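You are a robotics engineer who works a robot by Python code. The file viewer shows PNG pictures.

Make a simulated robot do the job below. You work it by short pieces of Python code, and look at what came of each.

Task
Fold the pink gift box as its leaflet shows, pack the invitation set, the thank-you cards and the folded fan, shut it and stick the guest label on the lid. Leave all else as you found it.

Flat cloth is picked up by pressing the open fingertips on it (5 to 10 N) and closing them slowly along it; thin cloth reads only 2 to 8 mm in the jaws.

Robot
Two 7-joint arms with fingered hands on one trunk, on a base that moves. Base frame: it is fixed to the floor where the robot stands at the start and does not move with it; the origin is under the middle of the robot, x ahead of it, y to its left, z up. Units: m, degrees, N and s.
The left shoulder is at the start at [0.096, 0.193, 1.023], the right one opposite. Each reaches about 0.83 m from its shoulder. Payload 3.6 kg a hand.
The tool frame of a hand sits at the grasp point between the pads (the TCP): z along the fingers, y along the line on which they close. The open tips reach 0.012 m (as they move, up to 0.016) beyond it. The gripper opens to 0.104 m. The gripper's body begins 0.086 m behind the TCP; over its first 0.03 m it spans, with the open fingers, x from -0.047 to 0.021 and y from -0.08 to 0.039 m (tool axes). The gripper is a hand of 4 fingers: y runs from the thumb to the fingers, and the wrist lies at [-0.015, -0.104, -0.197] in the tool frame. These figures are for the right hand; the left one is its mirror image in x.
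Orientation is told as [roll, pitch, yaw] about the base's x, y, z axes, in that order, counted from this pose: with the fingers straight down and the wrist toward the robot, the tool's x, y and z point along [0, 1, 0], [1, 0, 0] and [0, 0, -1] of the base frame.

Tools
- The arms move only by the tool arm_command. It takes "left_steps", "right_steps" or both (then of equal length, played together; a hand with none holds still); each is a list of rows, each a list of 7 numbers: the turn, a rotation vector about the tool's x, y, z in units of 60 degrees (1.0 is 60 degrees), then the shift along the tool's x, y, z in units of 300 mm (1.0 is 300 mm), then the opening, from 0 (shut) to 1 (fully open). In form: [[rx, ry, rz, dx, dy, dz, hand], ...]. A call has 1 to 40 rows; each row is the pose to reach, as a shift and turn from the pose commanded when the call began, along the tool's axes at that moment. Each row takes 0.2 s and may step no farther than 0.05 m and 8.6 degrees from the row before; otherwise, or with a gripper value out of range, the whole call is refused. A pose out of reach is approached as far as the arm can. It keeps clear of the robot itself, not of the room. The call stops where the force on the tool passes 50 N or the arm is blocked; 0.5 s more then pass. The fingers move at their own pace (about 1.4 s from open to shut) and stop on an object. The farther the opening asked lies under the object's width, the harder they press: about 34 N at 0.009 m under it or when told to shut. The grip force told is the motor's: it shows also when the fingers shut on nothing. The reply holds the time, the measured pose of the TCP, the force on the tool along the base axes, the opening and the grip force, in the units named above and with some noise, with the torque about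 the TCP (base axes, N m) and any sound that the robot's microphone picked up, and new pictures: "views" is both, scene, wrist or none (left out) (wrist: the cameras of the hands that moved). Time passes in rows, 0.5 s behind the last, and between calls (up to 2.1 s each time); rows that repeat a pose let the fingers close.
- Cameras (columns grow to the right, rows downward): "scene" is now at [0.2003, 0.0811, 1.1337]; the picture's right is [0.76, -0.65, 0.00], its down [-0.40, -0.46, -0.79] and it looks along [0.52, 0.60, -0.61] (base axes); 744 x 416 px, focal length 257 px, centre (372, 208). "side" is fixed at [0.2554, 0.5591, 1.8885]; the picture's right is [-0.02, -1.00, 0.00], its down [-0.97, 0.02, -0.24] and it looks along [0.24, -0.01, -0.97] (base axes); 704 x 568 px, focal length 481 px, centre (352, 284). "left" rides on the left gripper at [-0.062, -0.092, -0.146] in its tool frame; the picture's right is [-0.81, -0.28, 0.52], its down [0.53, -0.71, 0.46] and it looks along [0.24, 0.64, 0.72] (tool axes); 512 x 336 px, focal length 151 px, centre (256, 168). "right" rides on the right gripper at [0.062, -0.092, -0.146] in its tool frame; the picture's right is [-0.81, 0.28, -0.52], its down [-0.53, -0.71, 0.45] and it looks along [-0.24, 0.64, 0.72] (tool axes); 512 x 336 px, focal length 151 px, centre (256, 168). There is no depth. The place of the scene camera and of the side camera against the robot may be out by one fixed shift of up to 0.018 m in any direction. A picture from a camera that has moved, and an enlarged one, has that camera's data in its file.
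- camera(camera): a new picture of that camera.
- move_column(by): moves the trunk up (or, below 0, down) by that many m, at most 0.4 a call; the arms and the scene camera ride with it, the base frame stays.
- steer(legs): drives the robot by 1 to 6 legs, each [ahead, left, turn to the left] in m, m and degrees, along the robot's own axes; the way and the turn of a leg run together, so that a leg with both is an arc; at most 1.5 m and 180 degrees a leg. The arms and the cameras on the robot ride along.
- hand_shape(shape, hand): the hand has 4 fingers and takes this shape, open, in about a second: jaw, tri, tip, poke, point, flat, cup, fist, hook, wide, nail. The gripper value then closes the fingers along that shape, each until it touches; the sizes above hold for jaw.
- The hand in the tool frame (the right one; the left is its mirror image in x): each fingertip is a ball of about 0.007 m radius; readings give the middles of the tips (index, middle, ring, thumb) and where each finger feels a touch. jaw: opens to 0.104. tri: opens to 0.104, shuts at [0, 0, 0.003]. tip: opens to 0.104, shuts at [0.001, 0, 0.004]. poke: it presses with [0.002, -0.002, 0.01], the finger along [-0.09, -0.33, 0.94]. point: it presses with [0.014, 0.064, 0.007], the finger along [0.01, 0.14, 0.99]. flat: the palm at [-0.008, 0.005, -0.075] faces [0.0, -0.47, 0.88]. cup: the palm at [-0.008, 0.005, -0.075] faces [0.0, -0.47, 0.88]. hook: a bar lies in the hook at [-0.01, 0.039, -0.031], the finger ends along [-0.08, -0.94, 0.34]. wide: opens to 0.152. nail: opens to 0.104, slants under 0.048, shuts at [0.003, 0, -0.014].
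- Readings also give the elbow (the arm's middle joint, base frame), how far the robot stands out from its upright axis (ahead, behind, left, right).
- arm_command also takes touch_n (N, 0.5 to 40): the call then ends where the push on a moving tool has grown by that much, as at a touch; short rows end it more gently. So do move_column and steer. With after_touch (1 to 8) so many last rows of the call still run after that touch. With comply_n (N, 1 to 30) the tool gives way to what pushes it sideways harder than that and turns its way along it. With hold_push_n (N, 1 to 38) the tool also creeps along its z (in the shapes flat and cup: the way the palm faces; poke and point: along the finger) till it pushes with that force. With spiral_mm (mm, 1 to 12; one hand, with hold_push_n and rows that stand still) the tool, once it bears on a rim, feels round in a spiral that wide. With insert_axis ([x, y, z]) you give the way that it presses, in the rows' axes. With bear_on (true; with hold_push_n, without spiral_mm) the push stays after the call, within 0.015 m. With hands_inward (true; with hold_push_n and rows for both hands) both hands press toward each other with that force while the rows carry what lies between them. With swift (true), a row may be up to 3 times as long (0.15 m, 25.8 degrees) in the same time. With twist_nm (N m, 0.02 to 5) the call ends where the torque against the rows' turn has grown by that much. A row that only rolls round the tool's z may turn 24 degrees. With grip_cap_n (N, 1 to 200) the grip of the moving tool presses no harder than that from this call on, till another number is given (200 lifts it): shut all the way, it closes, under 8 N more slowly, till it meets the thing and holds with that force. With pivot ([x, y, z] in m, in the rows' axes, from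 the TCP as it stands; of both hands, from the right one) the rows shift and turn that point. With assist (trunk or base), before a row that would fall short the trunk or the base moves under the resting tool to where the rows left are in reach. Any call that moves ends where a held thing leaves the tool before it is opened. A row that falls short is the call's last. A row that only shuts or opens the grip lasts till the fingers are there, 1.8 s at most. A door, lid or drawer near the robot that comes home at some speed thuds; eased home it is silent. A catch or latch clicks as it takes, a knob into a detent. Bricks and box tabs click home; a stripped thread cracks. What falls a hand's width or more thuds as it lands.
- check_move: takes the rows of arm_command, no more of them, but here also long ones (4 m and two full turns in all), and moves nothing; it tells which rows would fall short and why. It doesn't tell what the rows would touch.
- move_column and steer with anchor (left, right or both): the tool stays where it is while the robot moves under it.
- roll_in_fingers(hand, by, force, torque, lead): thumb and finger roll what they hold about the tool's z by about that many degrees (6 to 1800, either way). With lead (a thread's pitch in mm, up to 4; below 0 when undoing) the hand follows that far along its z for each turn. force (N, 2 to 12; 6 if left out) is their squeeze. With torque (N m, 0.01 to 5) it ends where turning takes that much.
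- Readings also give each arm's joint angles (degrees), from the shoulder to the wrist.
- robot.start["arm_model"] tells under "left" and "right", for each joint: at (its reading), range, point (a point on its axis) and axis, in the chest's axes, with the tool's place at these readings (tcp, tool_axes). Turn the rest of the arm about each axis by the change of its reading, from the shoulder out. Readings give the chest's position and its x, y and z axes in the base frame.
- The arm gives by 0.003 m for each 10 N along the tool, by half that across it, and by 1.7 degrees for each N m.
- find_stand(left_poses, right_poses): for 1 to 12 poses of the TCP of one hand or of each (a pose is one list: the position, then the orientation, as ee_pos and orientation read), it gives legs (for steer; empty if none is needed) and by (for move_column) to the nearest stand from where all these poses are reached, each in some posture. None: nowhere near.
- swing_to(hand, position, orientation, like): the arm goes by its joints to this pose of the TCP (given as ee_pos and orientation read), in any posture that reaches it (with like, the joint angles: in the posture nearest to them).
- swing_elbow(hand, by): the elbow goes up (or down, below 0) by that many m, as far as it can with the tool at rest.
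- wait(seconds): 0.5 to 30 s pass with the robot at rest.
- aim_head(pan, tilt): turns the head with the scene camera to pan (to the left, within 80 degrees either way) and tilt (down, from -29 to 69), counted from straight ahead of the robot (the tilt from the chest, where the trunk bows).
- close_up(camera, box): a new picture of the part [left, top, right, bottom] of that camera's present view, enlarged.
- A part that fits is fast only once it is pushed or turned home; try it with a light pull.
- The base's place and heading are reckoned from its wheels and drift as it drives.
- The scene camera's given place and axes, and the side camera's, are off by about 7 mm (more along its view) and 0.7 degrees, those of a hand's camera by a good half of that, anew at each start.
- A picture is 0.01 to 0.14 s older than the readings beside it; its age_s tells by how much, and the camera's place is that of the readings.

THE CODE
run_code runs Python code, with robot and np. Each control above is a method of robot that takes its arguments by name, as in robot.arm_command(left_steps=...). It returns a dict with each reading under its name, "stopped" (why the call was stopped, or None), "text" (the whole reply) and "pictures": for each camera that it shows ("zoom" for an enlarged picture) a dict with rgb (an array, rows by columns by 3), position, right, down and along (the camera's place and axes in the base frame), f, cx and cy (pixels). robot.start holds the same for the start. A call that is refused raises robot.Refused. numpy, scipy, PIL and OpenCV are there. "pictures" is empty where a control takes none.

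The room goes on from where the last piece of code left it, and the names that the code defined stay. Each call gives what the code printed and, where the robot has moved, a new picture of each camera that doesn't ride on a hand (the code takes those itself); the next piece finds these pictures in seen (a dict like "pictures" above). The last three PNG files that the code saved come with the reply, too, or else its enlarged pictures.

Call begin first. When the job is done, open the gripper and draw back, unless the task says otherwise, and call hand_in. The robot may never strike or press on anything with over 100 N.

Request:
begin()

```text
The code runs in /workdir/runs/start0.
time: 0.0
left_ee_pos: [0.2108, 0.5371, 1.0086]
left_orientation: [0.0, 0.0, 0.1]
left_force: [-0.2, 0.5, 0.1]
left_moment: [0.01, -0.02, 0.03]
left_grip_width: 0.1035
left_gripper_force: 0.1
left_shape: jaw
left_fingertips: [[-0.0066, 0.0578, 0.0023], [0.0107, 0.0595, 0.0047], [0.0275, 0.0605, 0.0001], [-0.0004, -0.0589, 0.0019]]
left_joint angles: [-45.4, 50.6, 125.2, 107.0, 110.8, -95.6, -15.8]
left_elbow: [-0.0836, 0.4477, 1.015]
right_ee_pos: [0.4857, 0.0331, 0.9884]
right_orientation: [0.0, -0.1, 0.0]
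right_force: [0.9, 0.6, -0.5]
right_moment: [0.03, -0.02, -0.05]
right_grip_width: 0.1036
right_gripper_force: 0.1
right_shape: jaw
right_fingertips: [[0.0065, 0.0577, 0.0028], [-0.0109, 0.0592, 0.0036], [-0.0281, 0.0589, -0.0007], [-0.0002, -0.059, 0.0013]]
right_joint angles: [132.5, 14.4, -64.4, 110.4, -114.9, 114.4, -96.4]
right_elbow: [0.4039, -0.2471, 1.0625]
trunk travel left (down, up): [-0.25, 0.286]
robot x, y, heading: [-0.0015, -0.0012, -0.1]
stands out: [0.562, 0.292, 0.601, 0.309]
chest position: [0.0801, -0.0002, 1.034]
chest axes: [[0.8012, 0.0, -0.5984], [0.0, 1.0, 0.0], [0.5984, 0.0, 0.8012]]
head pan, tilt: [49.1, 37.7]
at 0 s; pictures: scene, side
```

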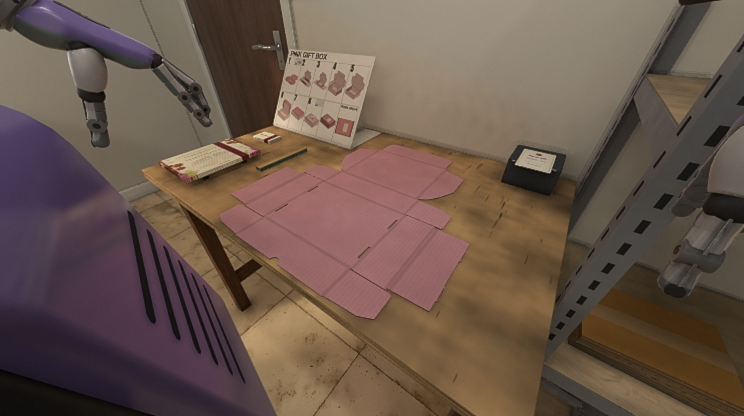

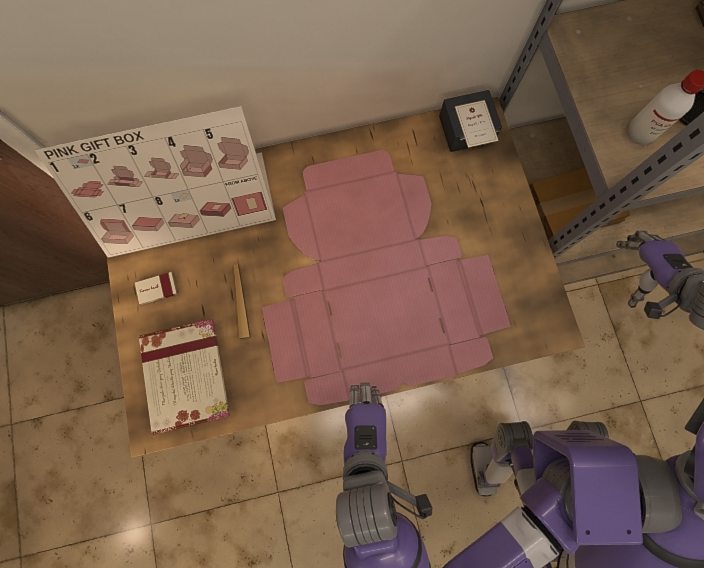

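```python
from PIL import Image
import cv2, json
def save(rgb,name):
    Image.fromarray(np.asarray(rgb).astype(np.uint8)).save(name)
r=robot.close_up(camera='side',box=[30,95,290,265]); z=r['pictures']['zoom']; save(z['rgb'],'a.png'); print(z['rgb'].shape, r['text'])
r=robot.close_up(camera='scene',box=[265,40,385,155]); z=r['pictures']['zoom']; save(z['rgb'],'b.png')
print({k:v for k,v in robot.start.items() if k not in('pictures',)})
```

```text
(568, 704, 3) 2.71 times; it has an f, cx and cy of its own
{'stopped': None, 'text': 'time: 0.0\nleft_ee_pos: [0.2108, 0.5371, 1.0086]\nleft_orientation: [0.0, 0.0, 0.1]\nleft_force: [-0.2, 0.5, 0.1]\nleft_moment: [0.01, -0.02, 0.03]\nleft_grip_width: 0.1035\nleft_gripper_force: 0.1\nleft_shape: jaw\nleft_fingertips: [[-0.0066, 0.0578, 0.0023], [0.0107, 0.0595, 0.0047], [0.0275, 0.0605, 0.0001], [-0.0004, -0.0589, 0.0019]]\nleft_joint angles: [-45.4, 50.6, 125.2, 107.0, 110.8, -95.6, -15.8]\nleft_elbow: [-0.0836, 0.4477, 1.015]\nright_ee_pos: [0.4857, 0.0331, 0.9884]\nright_orientation: [0.0, -0.1, 0.0]\nright_force: [0.9, 0.6, -0.5]\nright_moment: [0.03, -0.02, -0.05]\nright_grip_width: 0.1036\nright_gripper_force: 0.1\nright_shape: jaw\nright_fingertips: [[0.0065, 0.0577, 0.0028], [-0.0109, 0.0592, 0.0036], [-0.0281, 0.0589, -0.0007], [-0.0002, -0.059, 0.0013]]\nright_joint angles: [132.5, 14.4, -64.4, 110.4, -114.9, 114.4, -96.4]\nright_elbow: [0.4039, -0.2471, 1.0625]\ntrunk travel left (down, up): [-0.25, 0.286]\nrobot x, y, heading: [-0.0015, -0.0012, -0.1]\nstands out: [0.562, 0.292, 0.601, 0.309]\nchest position: [0.0801, -0.0002, 1.034]\nchest axes: [[0.8012, 0.0, -0.5984], [0.0, 1.0, 0.0], [0.5984, 0.0, 0.8012]]\nhead pan, tilt: [49.1, 37.7]', 'time': 0.0, 'left_ee_pos': [0.2108, 0.5371, 1.0086], 'left_orientation':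 [0.0, 0.0, 0.1], 'left_force': [-0.2, 0.5, 0.1], 'left_moment': [0.01, -0.02, 0.03], 'left_grip_width': 0.1035, 'left_gripper_force': 0.1, 'left_shape': 'jaw', 'left_fingertips': [[-0.0066, 0.0578, 0.0023], [0.0107, 0.0595, 0.0047], [0.0275, 0.0605, 0.0001], [-0.0004, -0.0589, 0.0019]], 'left_joint angles': [-45.4, 50.6, 125.2, 107.0, 110.8, -95.6, -15.8], 'left_elbow': [-0.0836, 0.4477, 1.015], 'right_ee_pos': [0.4857, 0.0331, 0.9884], 'right_orientation': [0.0, -0.1, 0.0], 'right_force': [0.9, 0.6, -0.5], 'right_moment': [0.03, -0.02, -0.05], 'right_grip_width': 0.1036, 'right_gripper_force': 0.1, 'right_shape': 'jaw', 'right_fingertips': [[0.0065, 0.0577, 0.0028], [-0.0109, 0.0592, 0.0036], [-0.0281, 0.0589, -0.0007], [-0.0002, -0.059, 0.0013]], 'right_joint angles': [132.5, 14.4, -64.4, 110.4, -114.9, 114.4, -96.4], 'right_elbow': [0.4039, -0.2471, 1.0625], 'trunk travel left (down, up)': [-0.25, 0.286], 'robot x, y, heading': [-0.0015, -0.0012, -0.1], 'stands out': [0.562, 0.292, 0.601, 0.309], 'chest position': [0.0801, -0.0002, 1.034], 'chest axes': [[0.8012, 0.0, -0.5984], [0.0, 1.0, 0.0], [0.5984, 0.0, 0.8012]], 'head pan, tilt': [49.1, 37.7], 'arm_model': {'left': {'at': [-45.37, 50.57, 125.18, 107.0, 110.77, -95.57, -15.78], 'range': [[-66.0, 170.0], [-23.0, 147.0], [-147.0, 147.0], [2.0, 144.0], [-164.0, 164.0], [-115.0, 115.0], [-172.0, 172.0]], 'point': [[0.02, 0.1246, 0.0], [0.02, 0.1926, 0.0], [-0.0223, 0.2649, -0.0418], [-0.1197, 0.4487, -0.1143], [-0.1158, 0.4996, -0.0322], [-0.0816, 0.5527, 0.1532], [-0.0288, 0.5527, 0.1378]], 'axis': [[0.0, -1.0, 0.0], [0.7025, 0.0, -0.7117], [0.452, -0.7724, 0.4462], [0.8909, 0.3659, -0.2691], [-0.1747, -0.2707, -0.9467], [0.0761, -0.9623, 0.2611], [-0.9601, 0.0, 0.2798]], 'slides': [False, False, False, False, False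, False, False], 'tcp': [0.1201, 0.5376, 0.0576], 'tool_axes': [[0.0, 1.0, 0.0], [0.8012, 0.0, 0.5984], [0.5984, 0.0, -0.8012]]}, 'right': {'at': [132.5, 14.42, -64.4, 110.44, -114.9, 114.36, -96.4], 'range': [[-66.0, 170.0], [-23.0, 147.0], [-147.0, 147.0], [2.0, 144.0], [-164.0, 164.0], [-115.0, 115.0], [-172.0, 172.0]], 'point': [[0.02, -0.1246, 0.0], [0.02, -0.1926, 0.0], [0.0868, -0.2159, 0.0612], [0.2391, -0.2449, 0.2179], [0.2234, -0.1593, 0.2601], [0.1514, 0.018, 0.3016], [0.2042, 0.018, 0.2863]], 'axis': [[0.0, -1.0, 0.0], [0.6756, 0.0, -0.7372], [0.714, -0.2491, 0.6544], [-0.6887, -0.4185, 0.5921], [-0.3678, 0.9054, 0.2122], [-0.2769, 0.1112, -0.9544], [0.9604, -0.0001, -0.2786]], 'slides': [False, False, False, False, False, False, False], 'tcp': [0.3532, 0.0329, 0.2063], 'tool_axes': [[0.0, 1.0, -0.0003], [0.8005, 0.0001, 0.5993], [0.5993, -0.0003, -0.8005]]}}}
at 0 s; pictures: a.png, b.png
```

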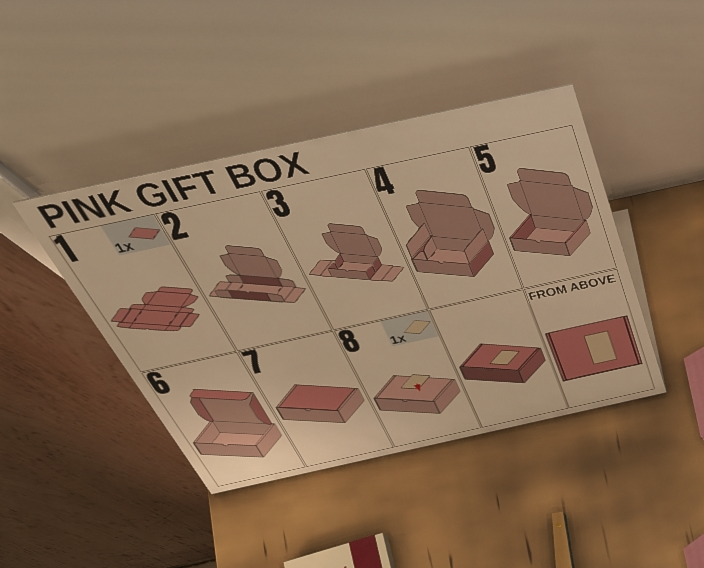

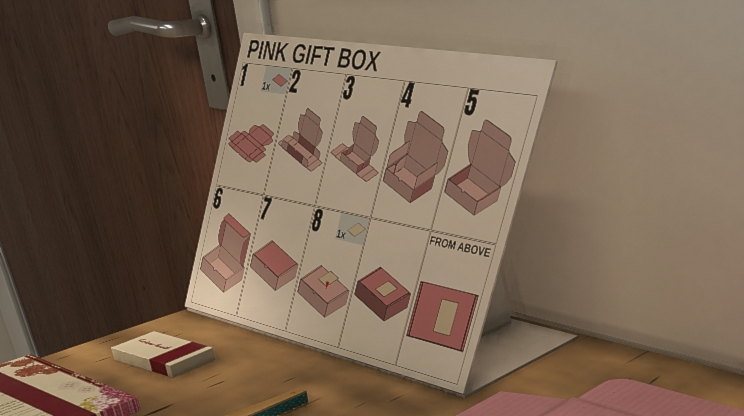

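```python
def zoom(cam,box,name):
    r=robot.close_up(camera=cam,box=box); z=r['pictures']['zoom']; save(z['rgb'],name); return z
zoom('side',[60,140,170,230],'a.png')
zoom('side',[150,125,260,215],'b.png')
zoom('side',[85,185,205,260],'c.png')
```

```text
at 0 s; pictures: a.png, b.png, c.png
```

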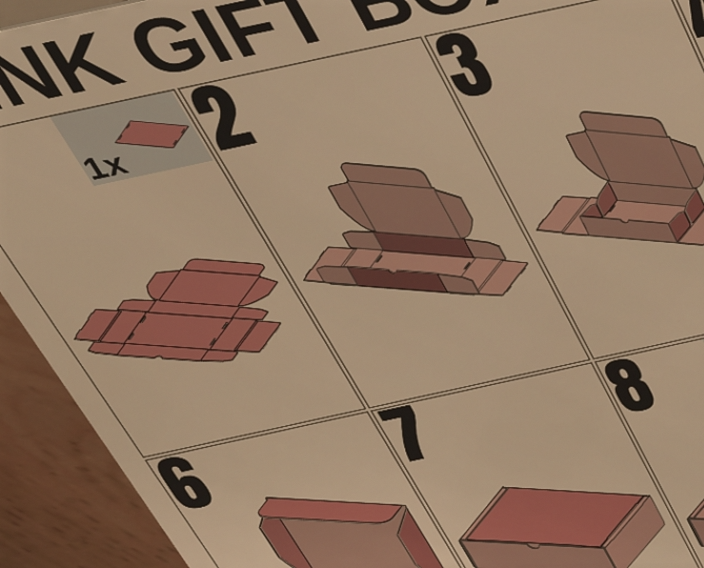

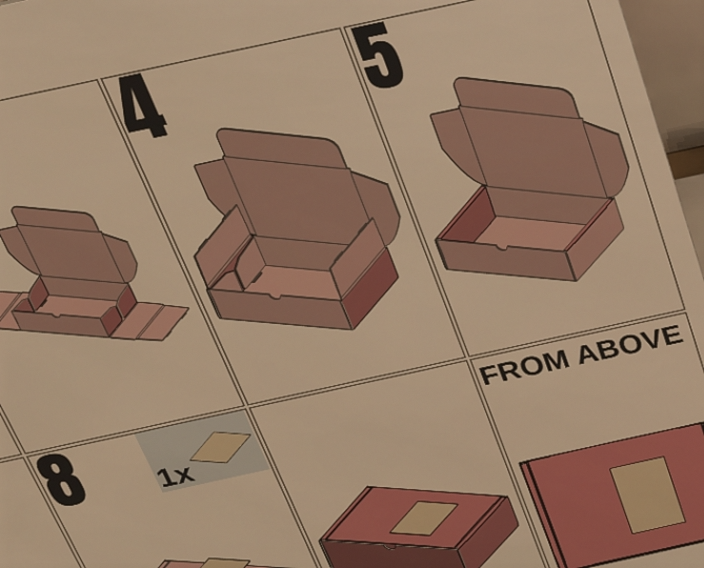

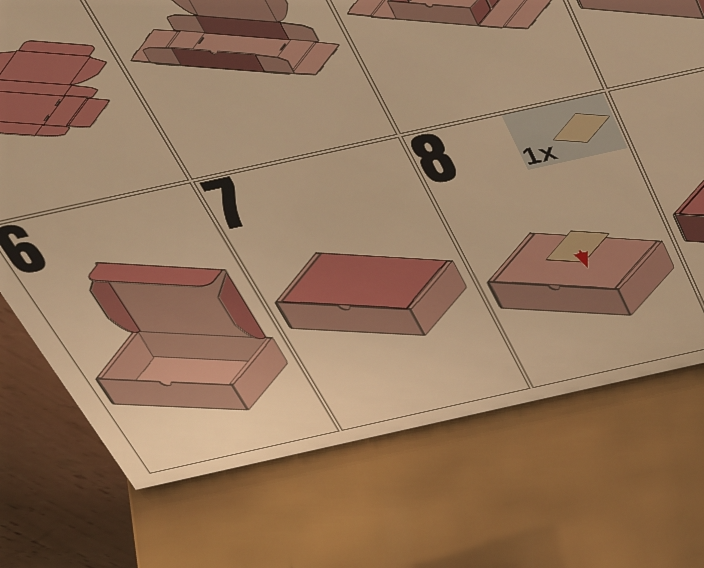

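```python
zoom('side',[175,160,285,245],'a.png')
zb=zoom('side',[245,140,525,420],'b.png')
zoom('side',[425,80,525,160],'c.png')
```

```text
at 0 s; pictures: a.png, b.png, c.png
```

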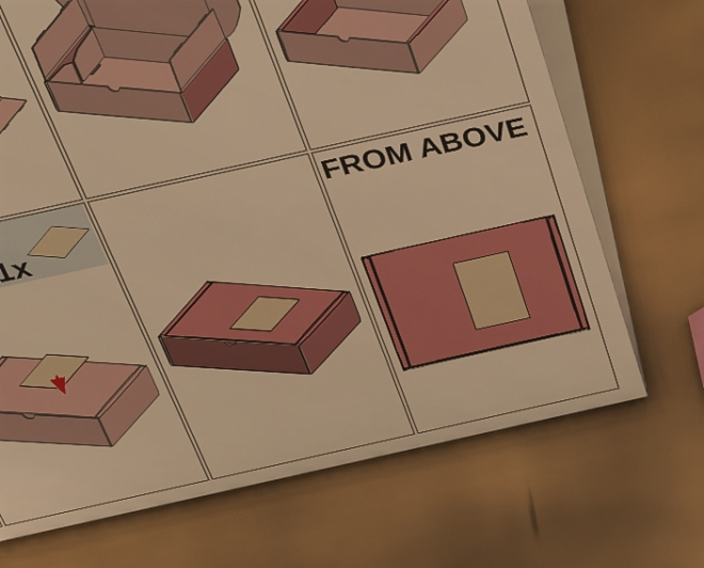

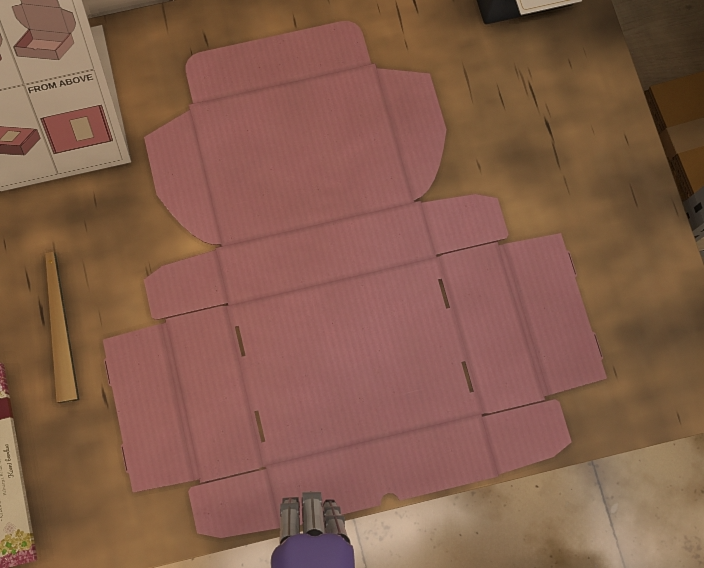

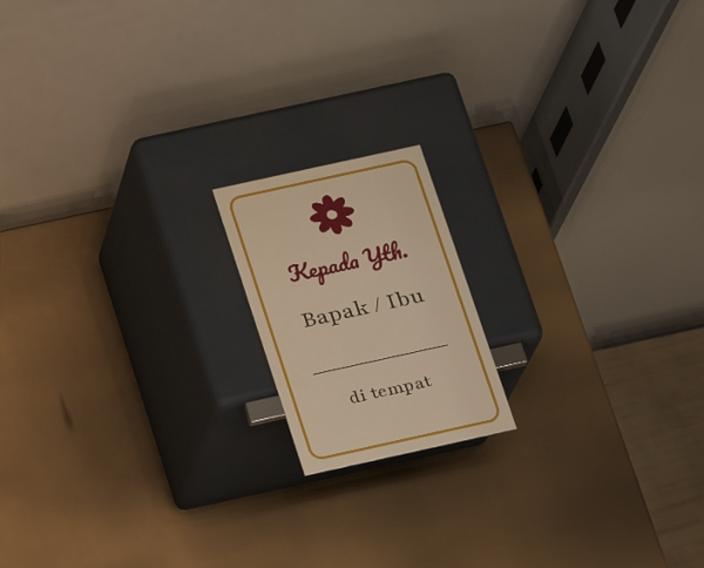

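```python
def ray(p,u,v):
    d=np.array(p['along'])+np.array(p['right'])*(u-p['cx'])/p['f']+np.array(p['down'])*(v-p['cy'])/p['f']
    return np.array(p['position']),d/np.linalg.norm(d)
def onz(p,u,v,z):
    o,d=ray(p,u,v); return o+d*(z-o[2])/d[2]
def tri(*obs):
    A=np.zeros((3,3));b=np.zeros(3)
    for p,u,v in obs:
        o,d=ray(p,u,v);M=np.eye(3)-np.outer(d,d);A+=M;b+=M@o
    x=np.linalg.solve(A,b)
    res=[np.linalg.norm(np.cross(x-ray(*ob)[0],ray(*ob)[1])) for ob in obs]
    return x,res
def proj(p,X):
    X=np.array(X)-np.array(p['position']);d=X@np.array(p['along'])
    return np.array([p['cx']+p['f']*(X@np.array(p['right']))/d,p['cy']+p['f']*(X@np.array(p['down']))/d])
zs=zoom('scene',[205,130,485,330],'a.png')
zi=zoom('side',[120,250,270,440],'b.png')
zi2=zoom('scene',[140,115,320,195],'c.png')
for k in ['position','right','down','along','f','cx','cy']: print(k,zs[k],zb[k])
```

```text
position [0.2003 0.0811 1.1337] [0.2554 0.5591 1.8885]
right [ 0.7563 -0.6542  0.    ] [-0.022  -0.9998  0.    ]
down [-0.3997 -0.462  -0.7917] [-0.9709  0.0214 -0.2384]
along [ 0.5179  0.5988 -0.6109] [ 0.2383 -0.0052 -0.9712]
f 535.4 975.4
cx 428.2 285.1
cy 162.2 292.1
at 0 s; pictures: a.png, b.png, c.png
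```

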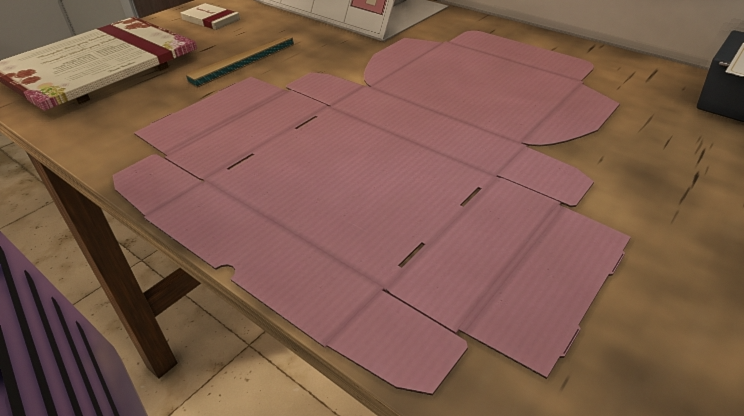

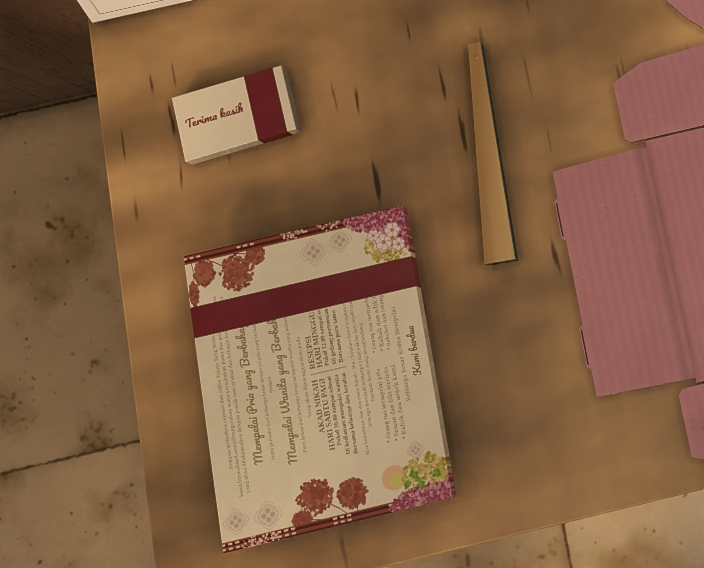

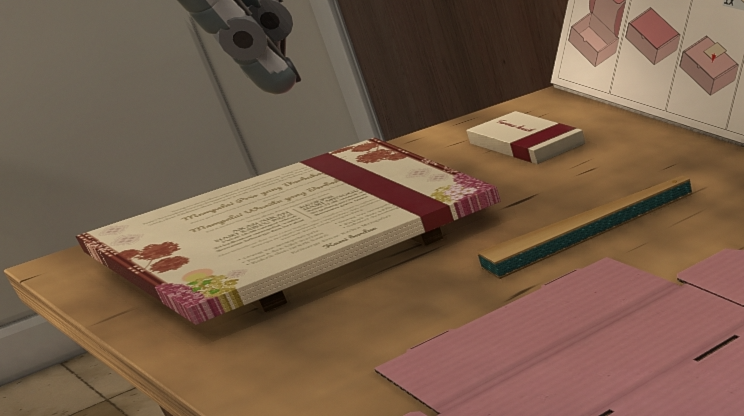

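```python
pairs={'Rflap_near':((606,378),(547,377)),'Rflap_far':((562,234),(630,236)),'Lflap_near':((133,491),(135,133)),'Lflap_far':((103,340),(251,76)),
'baseFR':((482,415),(385,290)),'baseBR':((437,255),(498,177)),'baseFL':((266,467),(204,180)),'baseBL':((228,304),(329,105)),'notch':((390,494),(231,267)),
'lidRflap':((430,73),(619,103))}
for k,(a,b) in pairs.items():
    x,res=tri((zb,*a),(zs,*b)); print(k,x.round(4),np.round(res,4))
pairs={'inv_nearR':((453,492),(195,309)),'inv_farR':((406,207),(497,187)),'inv_farL':((183,257),(371,139)),'inv_nearL':((222,551),(76,235)),
'card_nearL':((186,160),(467,129)),'card_nearR':((295,130),(533,149)),'card_farR':((281,66),(582,129)),'card_farL':((172,97),(519,111)),
'fan_nearL':((485,263),(479,254)),'fan_nearR':((515,260),(497,262)),'fan_far':((481,42),(690,180))}
for k,(a,b) in pairs.items():
    x,res=tri((zi,*a),(zi2,*b)); print(k,x.round(4),np.round(res,4))
```

```text
Rflap_near [0.4158 0.1857 0.7627] [0.0057 0.0057]
Rflap_far [0.5897 0.2245 0.7663] [0.0075 0.0075]
Lflap_near [0.2938 0.7323 0.7569] [0.0102 0.0102]
Lflap_far [0.469  0.7716 0.7583] [0.0105 0.0105]
baseFR [0.375  0.3316 0.7613] [0.0064 0.0064]
baseBR [0.567  0.3744 0.7599] [0.0084 0.0084]
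baseFL [0.3187 0.5808 0.7617] [0.0087 0.0087]
baseBL [0.509  0.6248 0.7611] [0.0104 0.0104]
notch [0.2859 0.4412 0.7648] [0.0081 0.0081]
lidRflap [0.8026 0.3726 0.763 ] [0.0105 0.0105]
inv_nearR [0.2238 0.8338 0.7817] [0.0105 0.0105]
inv_farR [0.4382 0.88   0.7839] [0.0111 0.0111]
inv_farL [0.4007 1.0517 0.7792] [0.014 0.014]
inv_nearL [0.184  1.0021 0.7814] [0.012 0.012]
card_nearL [0.4813 1.0635 0.7632] [0.0135 0.0135]
card_nearR [0.5049 0.9776 0.7649] [0.0122 0.0122]
card_farR [0.5578 0.9931 0.7645] [0.0129 0.0129]
card_farL [0.5349 1.0801 0.7612] [0.0126 0.0126]
fan_nearL [0.396  0.8212 0.7654] [0.0108 0.0108]
fan_nearR [0.3989 0.7972 0.7674] [0.0095 0.0095]
fan_far [0.575  0.8321 0.7659] [0.0121 0.0121]
at 0 s; pictures: none, as the robot has not moved
```

```python
sd=robot.start['pictures']['side']
for n,(u,v) in dict(FL=(131,457),FR=(584,348),BR=(498,97),BL=(107,258)).items(): print(n,onz(sd,u,v,0.755).round(3))
r=robot.aim_head(pan=0,tilt=25); save(r['pictures']['scene']['rgb'],'a.png')
r=robot.aim_head(pan=75,tilt=55); save(r['pictures']['scene']['rgb'],'b.png')
r=robot.camera(camera='left'); save(r['pictures']['left']['rgb'],'c.png')
print(r['text'])
```

```text
FL [0.147 1.055 0.755]
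FR [0.367 0.011 0.755]
BR [1.041 0.15  0.755]
BL [0.613 1.154 0.755]
taken
at 3 s; pictures: scene, side, a.png, b.png, c.png
```

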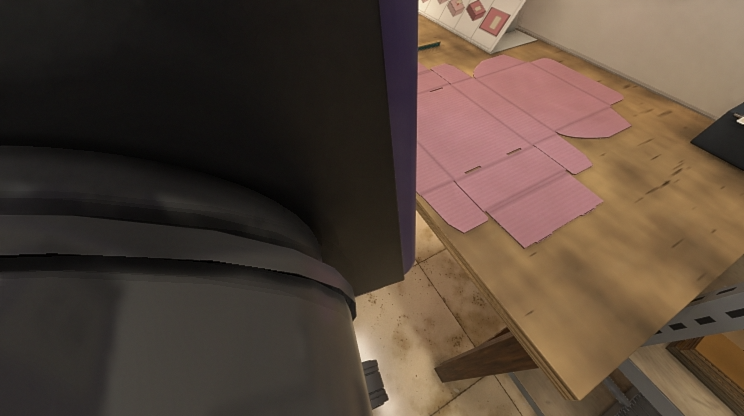

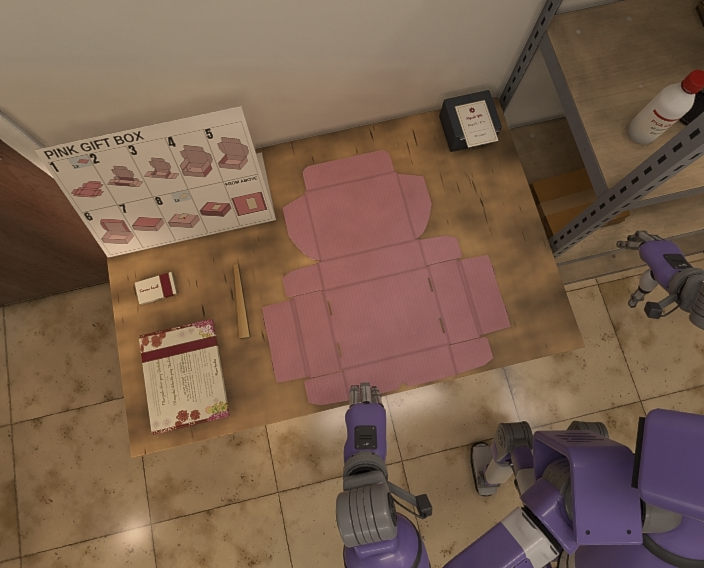

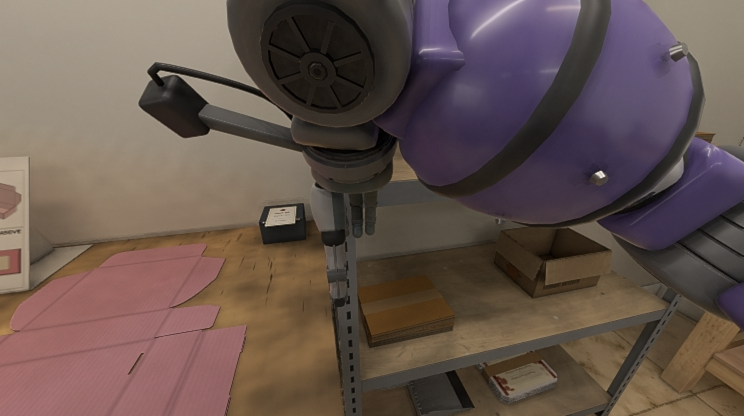

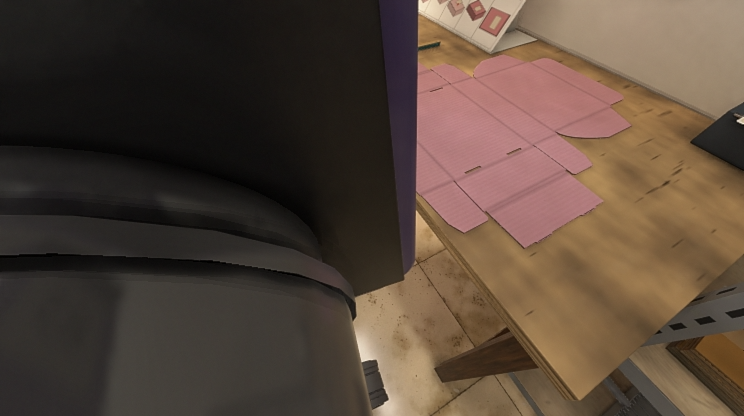

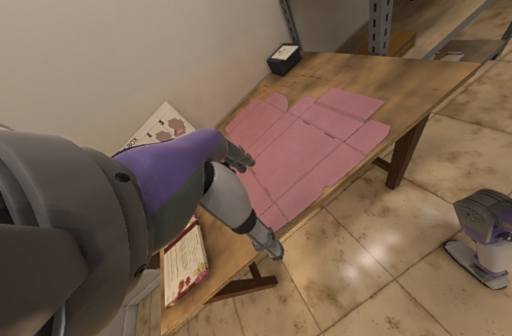

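```python
from scipy.spatial.transform import Rotation as Rot, Slerp
R0=np.array([[0,1,0],[1,0,0],[0,0,-1.]]).T
def o2R(o): return Rot.from_euler('xyz',o,degrees=True).as_matrix()@R0
def R2o(R): return Rot.from_matrix(R@R0.T).as_euler('xyz',degrees=True)
S={}
def upd(r):
    for k,v in r.items():
        if k not in('pictures','text'): S[k]=v
    S['text']=r['text']
    return r
upd(robot.wait(seconds=0.5))
def pose(h): return np.array(S[h+'_ee_pos']),o2R(S[h+'_orientation'])
def brief(hs=('left','right')):
    for h in hs:
        print(h,S[h+'_ee_pos'],S[h+'_orientation'],'F',S[h+'_force'],'w',S[h+'_grip_width'],S[h+'_gripper_force'],'J',S[h+'_joint angles'])
    if S.get('stopped'): print('STOPPED',S['stopped'])
print(S['text'])
def rows_to(p0,Rs,p1,R1,g,step=0.04,astep=8,n=None):
    rv=Rot.from_matrix(Rs.T@R1).as_rotvec(degrees=True); d=Rs.T@(np.array(p1)-p0)
    if n is None: n=max(1,int(np.ceil(np.linalg.norm(d)/step)),int(np.ceil(np.linalg.norm(rv)/astep)))
    return [list(rv*k/n/60)+list(d*k/n/0.3)+[g] for k in range(1,n+1)]
p,R=pose('right')
rows=rows_to(p,R,[0.33,-0.1,1.0],R,1.0)
print(robot.check_move(right_steps=rows)['text'])
upd(robot.arm_command(right_steps=rows)); brief()
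upd(robot.move_column(by=0.15)); print(S['text'])
```

```text
time: 4.0
left_ee_pos: [0.2108, 0.5371, 1.0086]
left_orientation: [0.0, 0.0, 0.1]
left_force: [0.7, -0.2, -0.8]
left_mean force: [-0.28, -0.18, 0.16]
left_moment: [0.03, -0.03, -0.03]
left_grip_width: 0.1035
left_gripper_force: 0.1
left_shape: jaw
left_fingertips: [[-0.0066, 0.0578, 0.0023], [0.0107, 0.0595, 0.0047], [0.0275, 0.0605, 0.0001], [-0.0004, -0.0589, 0.0019]]
left_joint angles: [-45.4, 50.6, 125.2, 107.0, 110.8, -95.6, -15.8]
left_elbow: [-0.0836, 0.4477, 1.015]
right_ee_pos: [0.4857, 0.0331, 0.9884]
right_orientation: [0.0, -0.1, 0.0]
right_force: [-0.5, 0.1, 1.0]
right_mean force: [0.11, -0.53, 0.08]
right_moment: [0.01, 0.0, 0.03]
right_grip_width: 0.1036
right_gripper_force: 0.1
right_shape: jaw
right_fingertips: [[0.0065, 0.0577, 0.0028], [-0.0109, 0.0592, 0.0036], [-0.0281, 0.0589, -0.0007], [-0.0002, -0.059, 0.0013]]
right_joint angles: [132.5, 14.4, -64.4, 110.4, -114.9, 114.4, -96.4]
right_elbow: [0.4039, -0.2471, 1.0625]
trunk travel left (down, up): [-0.25, 0.286]
robot x, y, heading: [-0.0015, -0.0012, -0.1]
stands out: [0.562, 0.292, 0.601, 0.309]
chest position: [0.0801, -0.0002, 1.034]
chest axes: [[0.8012, 0.0, -0.5984], [0.0, 1.0, 0.0], [0.5984, 0.0, 0.8012]]
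head pan, tilt: [74.9, 55.0]
right hand would fall short: row 6 (row 6: joint 4 at its end (1 is at the shoulder); short by 0.018 m and 0.0 degrees; the last pose is in reach with the trunk moved by -0.05 m; with assist the robot looks for a place from which the rows are in reach)
right fingertips at the last pose, as now bent (base frame): [[0.389, -0.094, 0.997], [0.39, -0.111, 0.996], [0.39, -0.128, 1.0], [0.272, -0.1, 0.998]]
left [0.2109, 0.5373, 1.0083] [0.0, 0.0, 0.1] F [0.5, -0.2, 0.2] w 0.1035 0.2 J [-44.7, 50.8, 124.8, 107.1, 110.4, -95.9, -15.6]
right [0.344, -0.0885, 0.9978] [0.0, -0.1, 0.0] F [-0.2, -0.3, -0.3] w 0.1036 0.1 J [154.7, 41.8, -67.6, 144.3, -80.6, 105.0, -77.6]
time: 7.9
left_ee_pos: [0.2108, 0.5379, 1.1578]
left_orientation: [0.0, 0.3, 0.1]
left_force: [-0.4, -0.5, -0.2]
left_moment: [0.0, -0.03, 0.01]
left_grip_width: 0.1035
left_gripper_force: 0.1
left_shape: jaw
left_fingertips: [[-0.0066, 0.0578, 0.0023], [0.0107, 0.0595, 0.0047], [0.0275, 0.0605, 0.0001], [-0.0004, -0.0589, 0.0019]]
left_joint angles: [-24.6, 63.7, 113.8, 106.3, 96.9, -113.3, -8.7]
left_elbow: [-0.0266, 0.4855, 1.1086]
right_ee_pos: [0.3431, -0.0889, 1.1492]
right_orientation: [0.0, 0.1, -0.1]
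right_force: [0.4, 0.3, 0.3]
right_moment: [-0.01, 0.02, 0.01]
right_grip_width: 0.1036
right_gripper_force: 0.1
right_shape: jaw
right_fingertips: [[0.0065, 0.0577, 0.0028], [-0.0109, 0.0592, 0.0036], [-0.0281, 0.0589, -0.0007], [-0.0002, -0.059, 0.0013]]
right_joint angles: [133.2, 38.2, -57.4, 140.1, -87.0, 114.9, -82.4]
right_elbow: [0.3195, -0.3679, 1.25]
trunk travel left (down, up): [-0.4, 0.136]
robot x, y, heading: [-0.0015, -0.0012, -0.1]
stands out: [0.42, 0.26, 0.609, 0.44]
chest position: [0.0528, -0.0004, 1.1775]
chest axes: [[0.8822, 0.0, -0.4708], [0.0, 1.0, -0.0001], [0.4708, 0.0001, 0.8822]]
head pan, tilt: [74.9, 55.0]
at 8 s; pictures: scene, side
```

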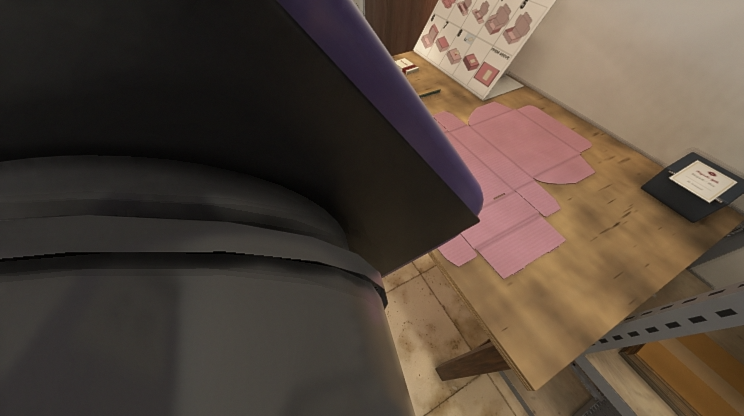

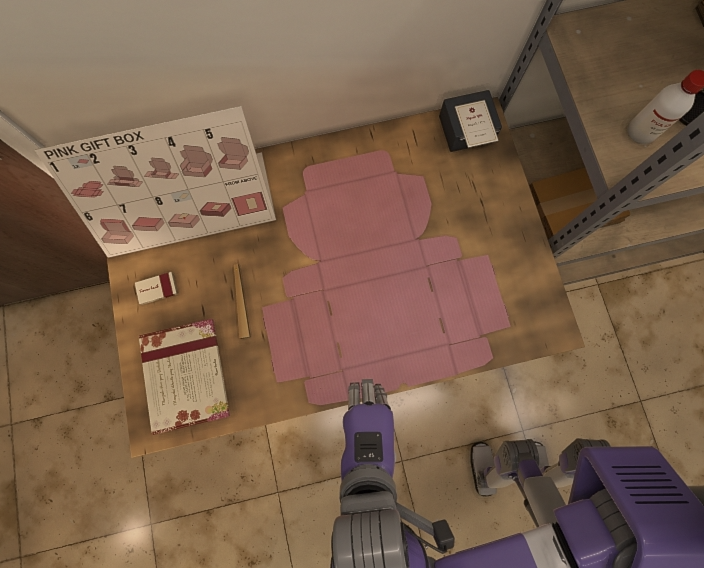

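```python
AM=robot.start['arm_model']
def fk_chest(h,q,allpts=False):
    m=AM[h];T=np.eye(4);pts=[];axs=[]
    for i in range(7):
        a=np.array(m['axis'][i]);a=a/np.linalg.norm(a);p=np.array(m['point'][i])
        pts.append(T[:3,:3]@p+T[:3,3]);axs.append(T[:3,:3]@a)
        R=Rot.from_rotvec(a*np.radians(q[i]-m['at'][i])).as_matrix()
        Ti=np.eye(4);Ti[:3,:3]=R;Ti[:3,3]=p-R@p
        T=T@Ti
    p=T[:3,:3]@np.array(m['tcp'])+T[:3,3];R=T[:3,:3]@np.array(m['tool_axes']).T
    return (p,R,np.array(pts),np.array(axs)) if allpts else (p,R)
def chest(): return np.array(S['chest position']),np.array(S['chest axes']).T
def fk(h,q):
    c,C=chest();p,R=fk_chest(h,q);return c+C@p,C@R
for h in('left','right'):
    p,R=fk(h,S[h+'_joint angles']);print(p.round(4),R2o(R).round(1),S[h+'_ee_pos'])
r=robot.aim_head(pan=0,tilt=50)
r=upd(robot.steer(legs=[[-0.04,0.0,0],[0.0,0.385,0],[0,0,12.4]])); print(r['text'])
```

```text
[0.2107 0.537  1.1575] [ 0.1  0.2 -0. ] [0.2108, 0.5379, 1.1578]
[ 0.3436 -0.0896  1.1482] [-0.1  0.   0. ] [0.3431, -0.0889, 1.1492]
time: 14.8
left_ee_pos: [0.0532, 0.952, 1.159]
left_orientation: [0.0, 0.0, 12.0]
left_force: [-0.5, -0.5, 0.2]
left_moment: [0.02, -0.02, -0.01]
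left_grip_width: 0.1035
left_gripper_force: 0.0
left_shape: jaw
left_fingertips: [[-0.0066, 0.0578, 0.0023], [0.0107, 0.0595, 0.0047], [0.0275, 0.0605, 0.0001], [-0.0004, -0.0589, 0.0019]]
left_joint angles: [-24.6, 63.7, 113.9, 106.2, 97.0, -113.2, -8.7]
left_elbow: [-0.1681, 0.8509, 1.1092]
right_ee_pos: [0.3152, 0.3672, 1.151]
right_orientation: [0.0, -0.1, 12.0]
right_force: [-0.4, -0.6, -0.6]
right_moment: [-0.03, 0.01, -0.02]
right_grip_width: 0.1036
right_gripper_force: 0.1
right_shape: jaw
right_fingertips: [[0.0065, 0.0577, 0.0028], [-0.0109, 0.0592, 0.0036], [-0.0281, 0.0589, -0.0007], [-0.0002, -0.059, 0.0013]]
right_joint angles: [133.4, 38.1, -57.3, 139.9, -86.9, 115.0, -82.4]
right_elbow: [0.348, 0.0931, 1.2538]
trunk travel left (down, up): [-0.402, 0.134]
robot x, y, heading: [-0.037, 0.379, 12.1]
stands out: [0.419, 0.26, 0.609, 0.44]
chest position: [0.0114, 0.3944, 1.1775]
chest axes: [[0.863, 0.1838, -0.4706], [-0.2083, 0.9781, 0.0002], [0.4604, 0.0978, 0.8823]]
head pan, tilt: [0.0, 50.0]
at 15 s; pictures: scene, side
```

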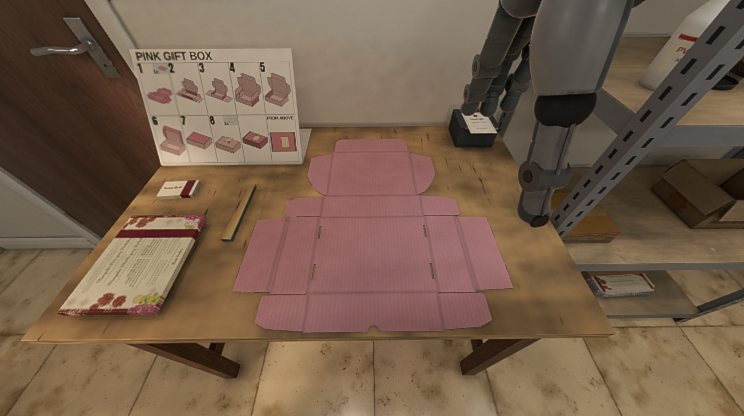

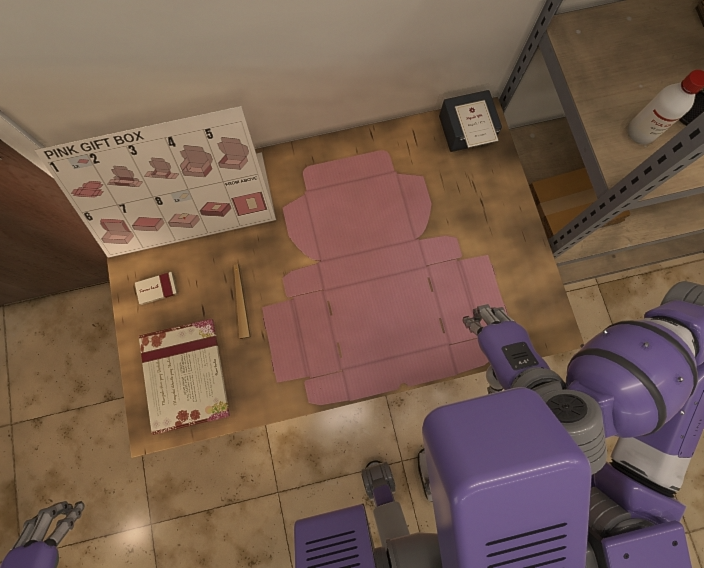

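```python
zoom('scene',[130,45,310,170],'a.png')
zoom('scene',[225,60,310,165],'b.png')
zs=zoom('scene',[220,130,530,345],'c.png')
print(zs['position'])
```

```text
[0.1439 0.4224 1.2625]
at 15 s; pictures: a.png, b.png, c.png
```

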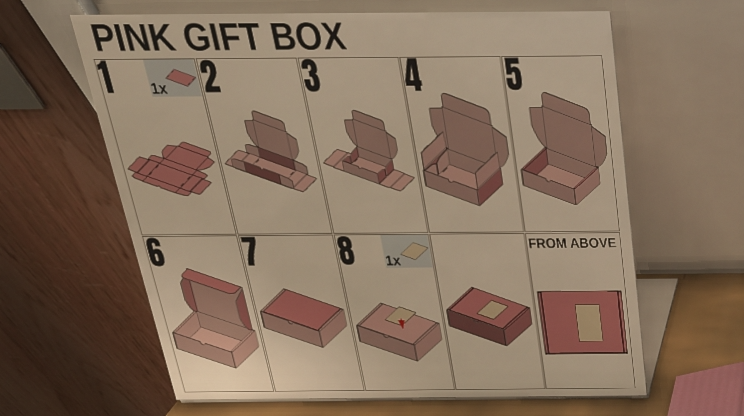

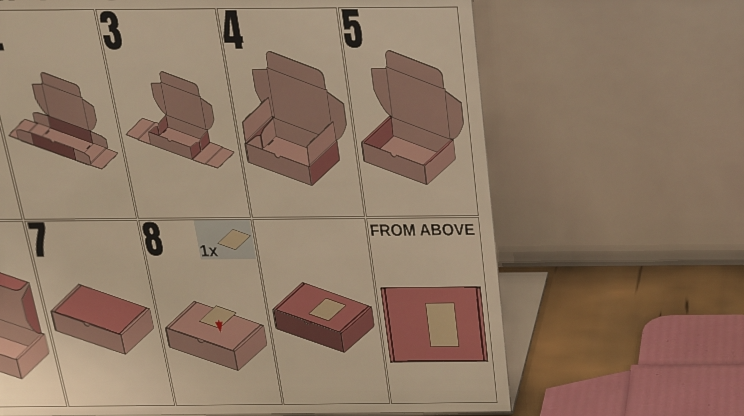

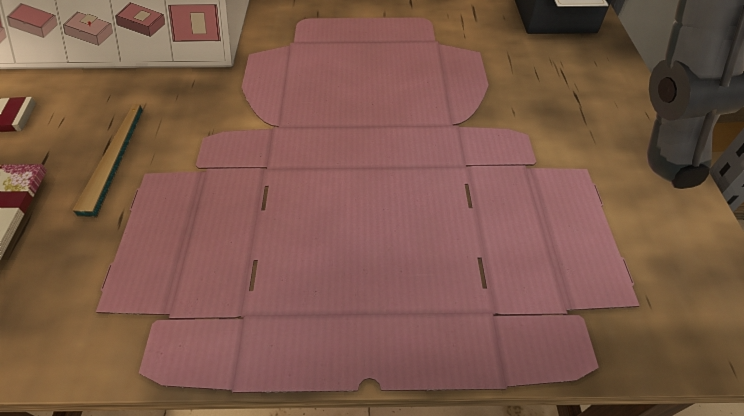

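```python
from scipy.optimize import least_squares
YAW=12.1; WO=np.array([-0.037,0.379,0.0]); RW=Rot.from_euler('z',YAW,degrees=True).as_matrix()
def w2b(p): return WO+RW@np.array(p,float)
def b2w(p): return RW.T@(np.array(p,float)-WO)
def Rw(roll=0,pitch=0,yaw=0): return o2R([roll,pitch,yaw])   # in W frame
def wpose(h):
    p,R=pose(h); return b2w(p),RW.T@R
def wchest():
    c,C=chest(); return b2w(c),RW.T@C
LIM={h:np.array(AM[h]['range']) for h in AM}
def _rot(a,t):
    K=np.array([[0,-a[2],a[1]],[a[2],0,-a[0]],[-a[1],a[0],0]]);return np.eye(3)+np.sin(t)*K+(1-np.cos(t))*K@K
_AX={h:[np.array(a)/np.linalg.norm(a) for a in AM[h]['axis']] for h in AM}
_PT={h:[np.array(a) for a in AM[h]['point']] for h in AM}
def fkc(h,q):
    m=AM[h];R=np.eye(3);t=np.zeros(3);P=[];A=[]
    for i in range(7):
        a=_AX[h][i];p=_PT[h][i];P.append(R@p+t);A.append(R@a)
        Ri=_rot(a,np.radians(q[i]-m['at'][i]));t=t+R@(p-Ri@p);R=R@Ri
    return R@np.array(m['tcp'])+t,R@np.array(m['tool_axes']).T,np.array(P),np.array(A)
def ik1(h,p,R,q0,ch=None,center=0.15,iters=60):
    c,C=ch or wchest(); pc=C.T@(np.array(p)-c);Rc=C.T@R
    q=np.array(q0,float);lo,hi=LIM[h].T;mid=(lo+hi)/2;half=(hi-lo)/2
    for it in range(iters):
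        pp,RR,P,A=fkc(h,q)
        e=np.r_[pc-pp,0.25*Rot.from_matrix(Rc@RR.T).as_rotvec()]
        J=np.vstack([np.cross(A,pp-P).T,0.25*A.T])
        x=(q-mid)/half; w=1/(1+20*x**8)
        Jw=J*w; Ji=(Jw.T@np.linalg.inv(Jw@J.T+1e-4*np.eye(6)))
        g=-center*x**5*(it<iters-8)
        dq=Ji@e+(np.eye(7)-Ji@J)@g
        n=np.abs(dq).max()
        if n>0.3:dq*=0.3/n
        q=np.clip(q+np.degrees(dq),lo,hi)
    pp,RR,P,A=fkc(h,q)
    err=np.linalg.norm(pc-pp)+0.25*np.linalg.norm(Rot.from_matrix(Rc@RR.T).as_rotvec())
    return q,err,min((q-lo).min(),(hi-q).min()),c+C@P[3]
def ikall(h,p,R,ch=None,n=14,show=True):
    rng=np.random.default_rng(0);lo,hi=LIM[h].T;out=[]
    for k in range(n):
        q0=S[h+'_joint angles'] if k==0 else lo+(hi-lo)*(0.1+0.8*rng.random(7))
        q,e,m,el=ik1(h,p,R,q0,ch)
        if e<0.002 and not any(np.abs(q-o[0]).max()<25 for o in out): out.append((q,m,el))
    out.sort(key=lambda o:-o[1])
    if show:
        for q,m,el in out: print('  ',q.round(0),'margin',round(m),'elbow',el.round(2))
    return out
import time
t=time.time()
for h,s in(('left',1),('right',-1)):
  for p in ([0.4,0.22*s,0.95],[0.45,0.1*s,0.77]):
    print(h,p);ikall(h,p,Rw())
print(time.time()-t)
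for k,(u,v) in dict(FL=(243,318),FR=(494,315),BL=(268,167),BR=(466,166),edgeL=(100,401),edgeR=(700,397),lidtip=(365,18),front=(420,388)).items(): print(k,b2w(onz(zs,u,v,0.755)).round(4))
```

```text
left [0.4, 0.22, 0.95]
left [0.45, 0.1, 0.77]
   [ 42.  27. -41. 120.   3. -85.  47.] margin 24 elbow [0.16 0.32 0.89]
   [ 107.   38. -120.  120. -158.   70.  -73.] margin 6 elbow [0.32 0.37 1.1 ]
   [-64. 147.  50. 120.  24. -66. 116.] margin 0 elbow [0.34 0.35 1.14]
right [0.4, -0.22, 0.95]
right [0.45, -0.1, 0.77]
   [ 106.   40. -119.  120. -158.   69.  -75.] margin 6 elbow [ 0.31 -0.37  1.1 ]
   [-63. 146.  48. 120.  23. -65. 117.] margin 1 elbow [ 0.34 -0.34  1.15]
1.525930404663086
FL [0.3854 0.1322 0.755 ]
FR [ 0.3883 -0.1288  0.755 ]
BL [0.5845 0.1313 0.755 ]
BR [ 0.5858 -0.1253  0.755 ]
edgeL [0.3064 0.2536 0.755 ]
edgeR [ 0.3092 -0.3093  0.755 ]
lidtip [0.9086 0.0058 0.755 ]
front [ 0.3174 -0.0467  0.755 ]
at 15 s; pictures: none, as the robot has not moved
```

```python
CH={}
CH[0.15]=wchest()
upd(robot.move_column(by=0.065)); print(S['trunk travel left (down, up)'],wchest()[0].round(4),np.degrees(np.arcsin(-wchest()[1][2,0])).round(1),S['stands out']); CH[0.215]=wchest()
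upd(robot.move_column(by=0.065)); print(S['trunk travel left (down, up)'],wchest()[0].round(4),np.degrees(np.arcsin(-wchest()[1][2,0])).round(1),S['stands out']); CH[0.28]=wchest()
brief()
```

```text
[-0.467, 0.069] [0.0306 0.0051 1.2481] 20.9 [0.419, 0.26, 0.61, 0.44]
[-0.532, 0.004] [-0.0137  0.0045  1.3125] 8.0 [0.421, 0.26, 0.611, 0.442]
left [0.0558, 0.9525, 1.2875] [-0.2, 0.1, 12.0] F [-0.4, -0.1, 0.0] w 0.1035 0.1 J [-17.5, 69.5, 87.3, 104.6, 86.5, -114.9, -6.3]
right [0.3164, 0.3686, 1.2798] [-0.1, 0.1, 12.0] F [-0.4, 0.0, -0.1] w 0.1036 0.1 J [106.5, 38.9, -60.3, 131.5, -99.9, 112.3, -95.1]
at 18 s; pictures: scene, side
```

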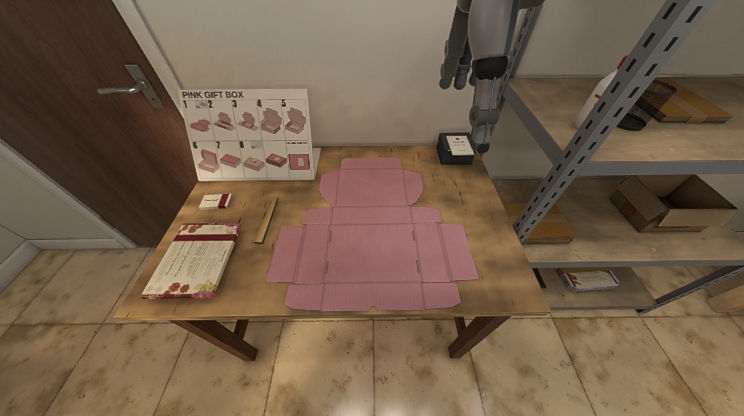

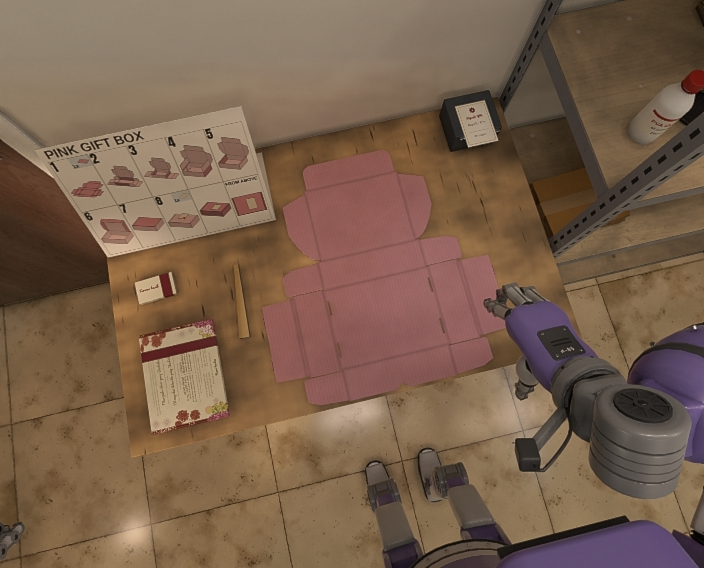

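```python
np.set_printoptions(suppress=True,precision=4,linewidth=160)
for h in AM:
    p,R,P,A=fkc(h,np.zeros(7)); print(h,p,'\n',R,'\n',np.c_[P,A])
```

```text
left [-0.0153  0.1776 -0.8204] 
 [[ 0.0001  0.7986 -0.6019]
 [ 1.     -0.0001  0.0001]
 [ 0.     -0.6019 -0.7986]] 
 [[ 0.02    0.1246  0.      0.     -1.      0.    ]
 [ 0.02    0.1926  0.      1.      0.     -0.    ]
 [ 0.02    0.1926 -0.0936  0.      0.      1.    ]
 [ 0.0492  0.1926 -0.312  -0.     -1.     -0.    ]
 [ 0.0201  0.1926 -0.4041  0.0001 -0.0001  1.    ]
 [ 0.0201  0.1927 -0.6    -0.0001 -1.     -0.0001]
 [ 0.02    0.1927 -0.655   0.0002 -0.      1.    ]]
right [-0.0152 -0.1778 -0.8204] 
 [[ 0.0001  0.7987 -0.6018]
 [ 1.     -0.0002 -0.    ]
 [-0.     -0.6018 -0.7987]] 
 [[ 0.02   -0.1246  0.      0.     -1.      0.    ]
 [ 0.02   -0.1926  0.     -1.      0.     -0.0001]
 [ 0.02   -0.1926 -0.0935  0.0001 -0.0001 -1.    ]
 [ 0.0491 -0.1927 -0.312  -0.     -1.      0.0001]
 [ 0.02   -0.1926 -0.4043  0.0001 -0.0001 -1.    ]
 [ 0.0201 -0.1927 -0.6001 -0.0001 -1.      0.0001]
 [ 0.0201 -0.1927 -0.6551  0.0001 -0.0001 -1.    ]]
at 18 s; pictures: none, as the robot has not moved
```

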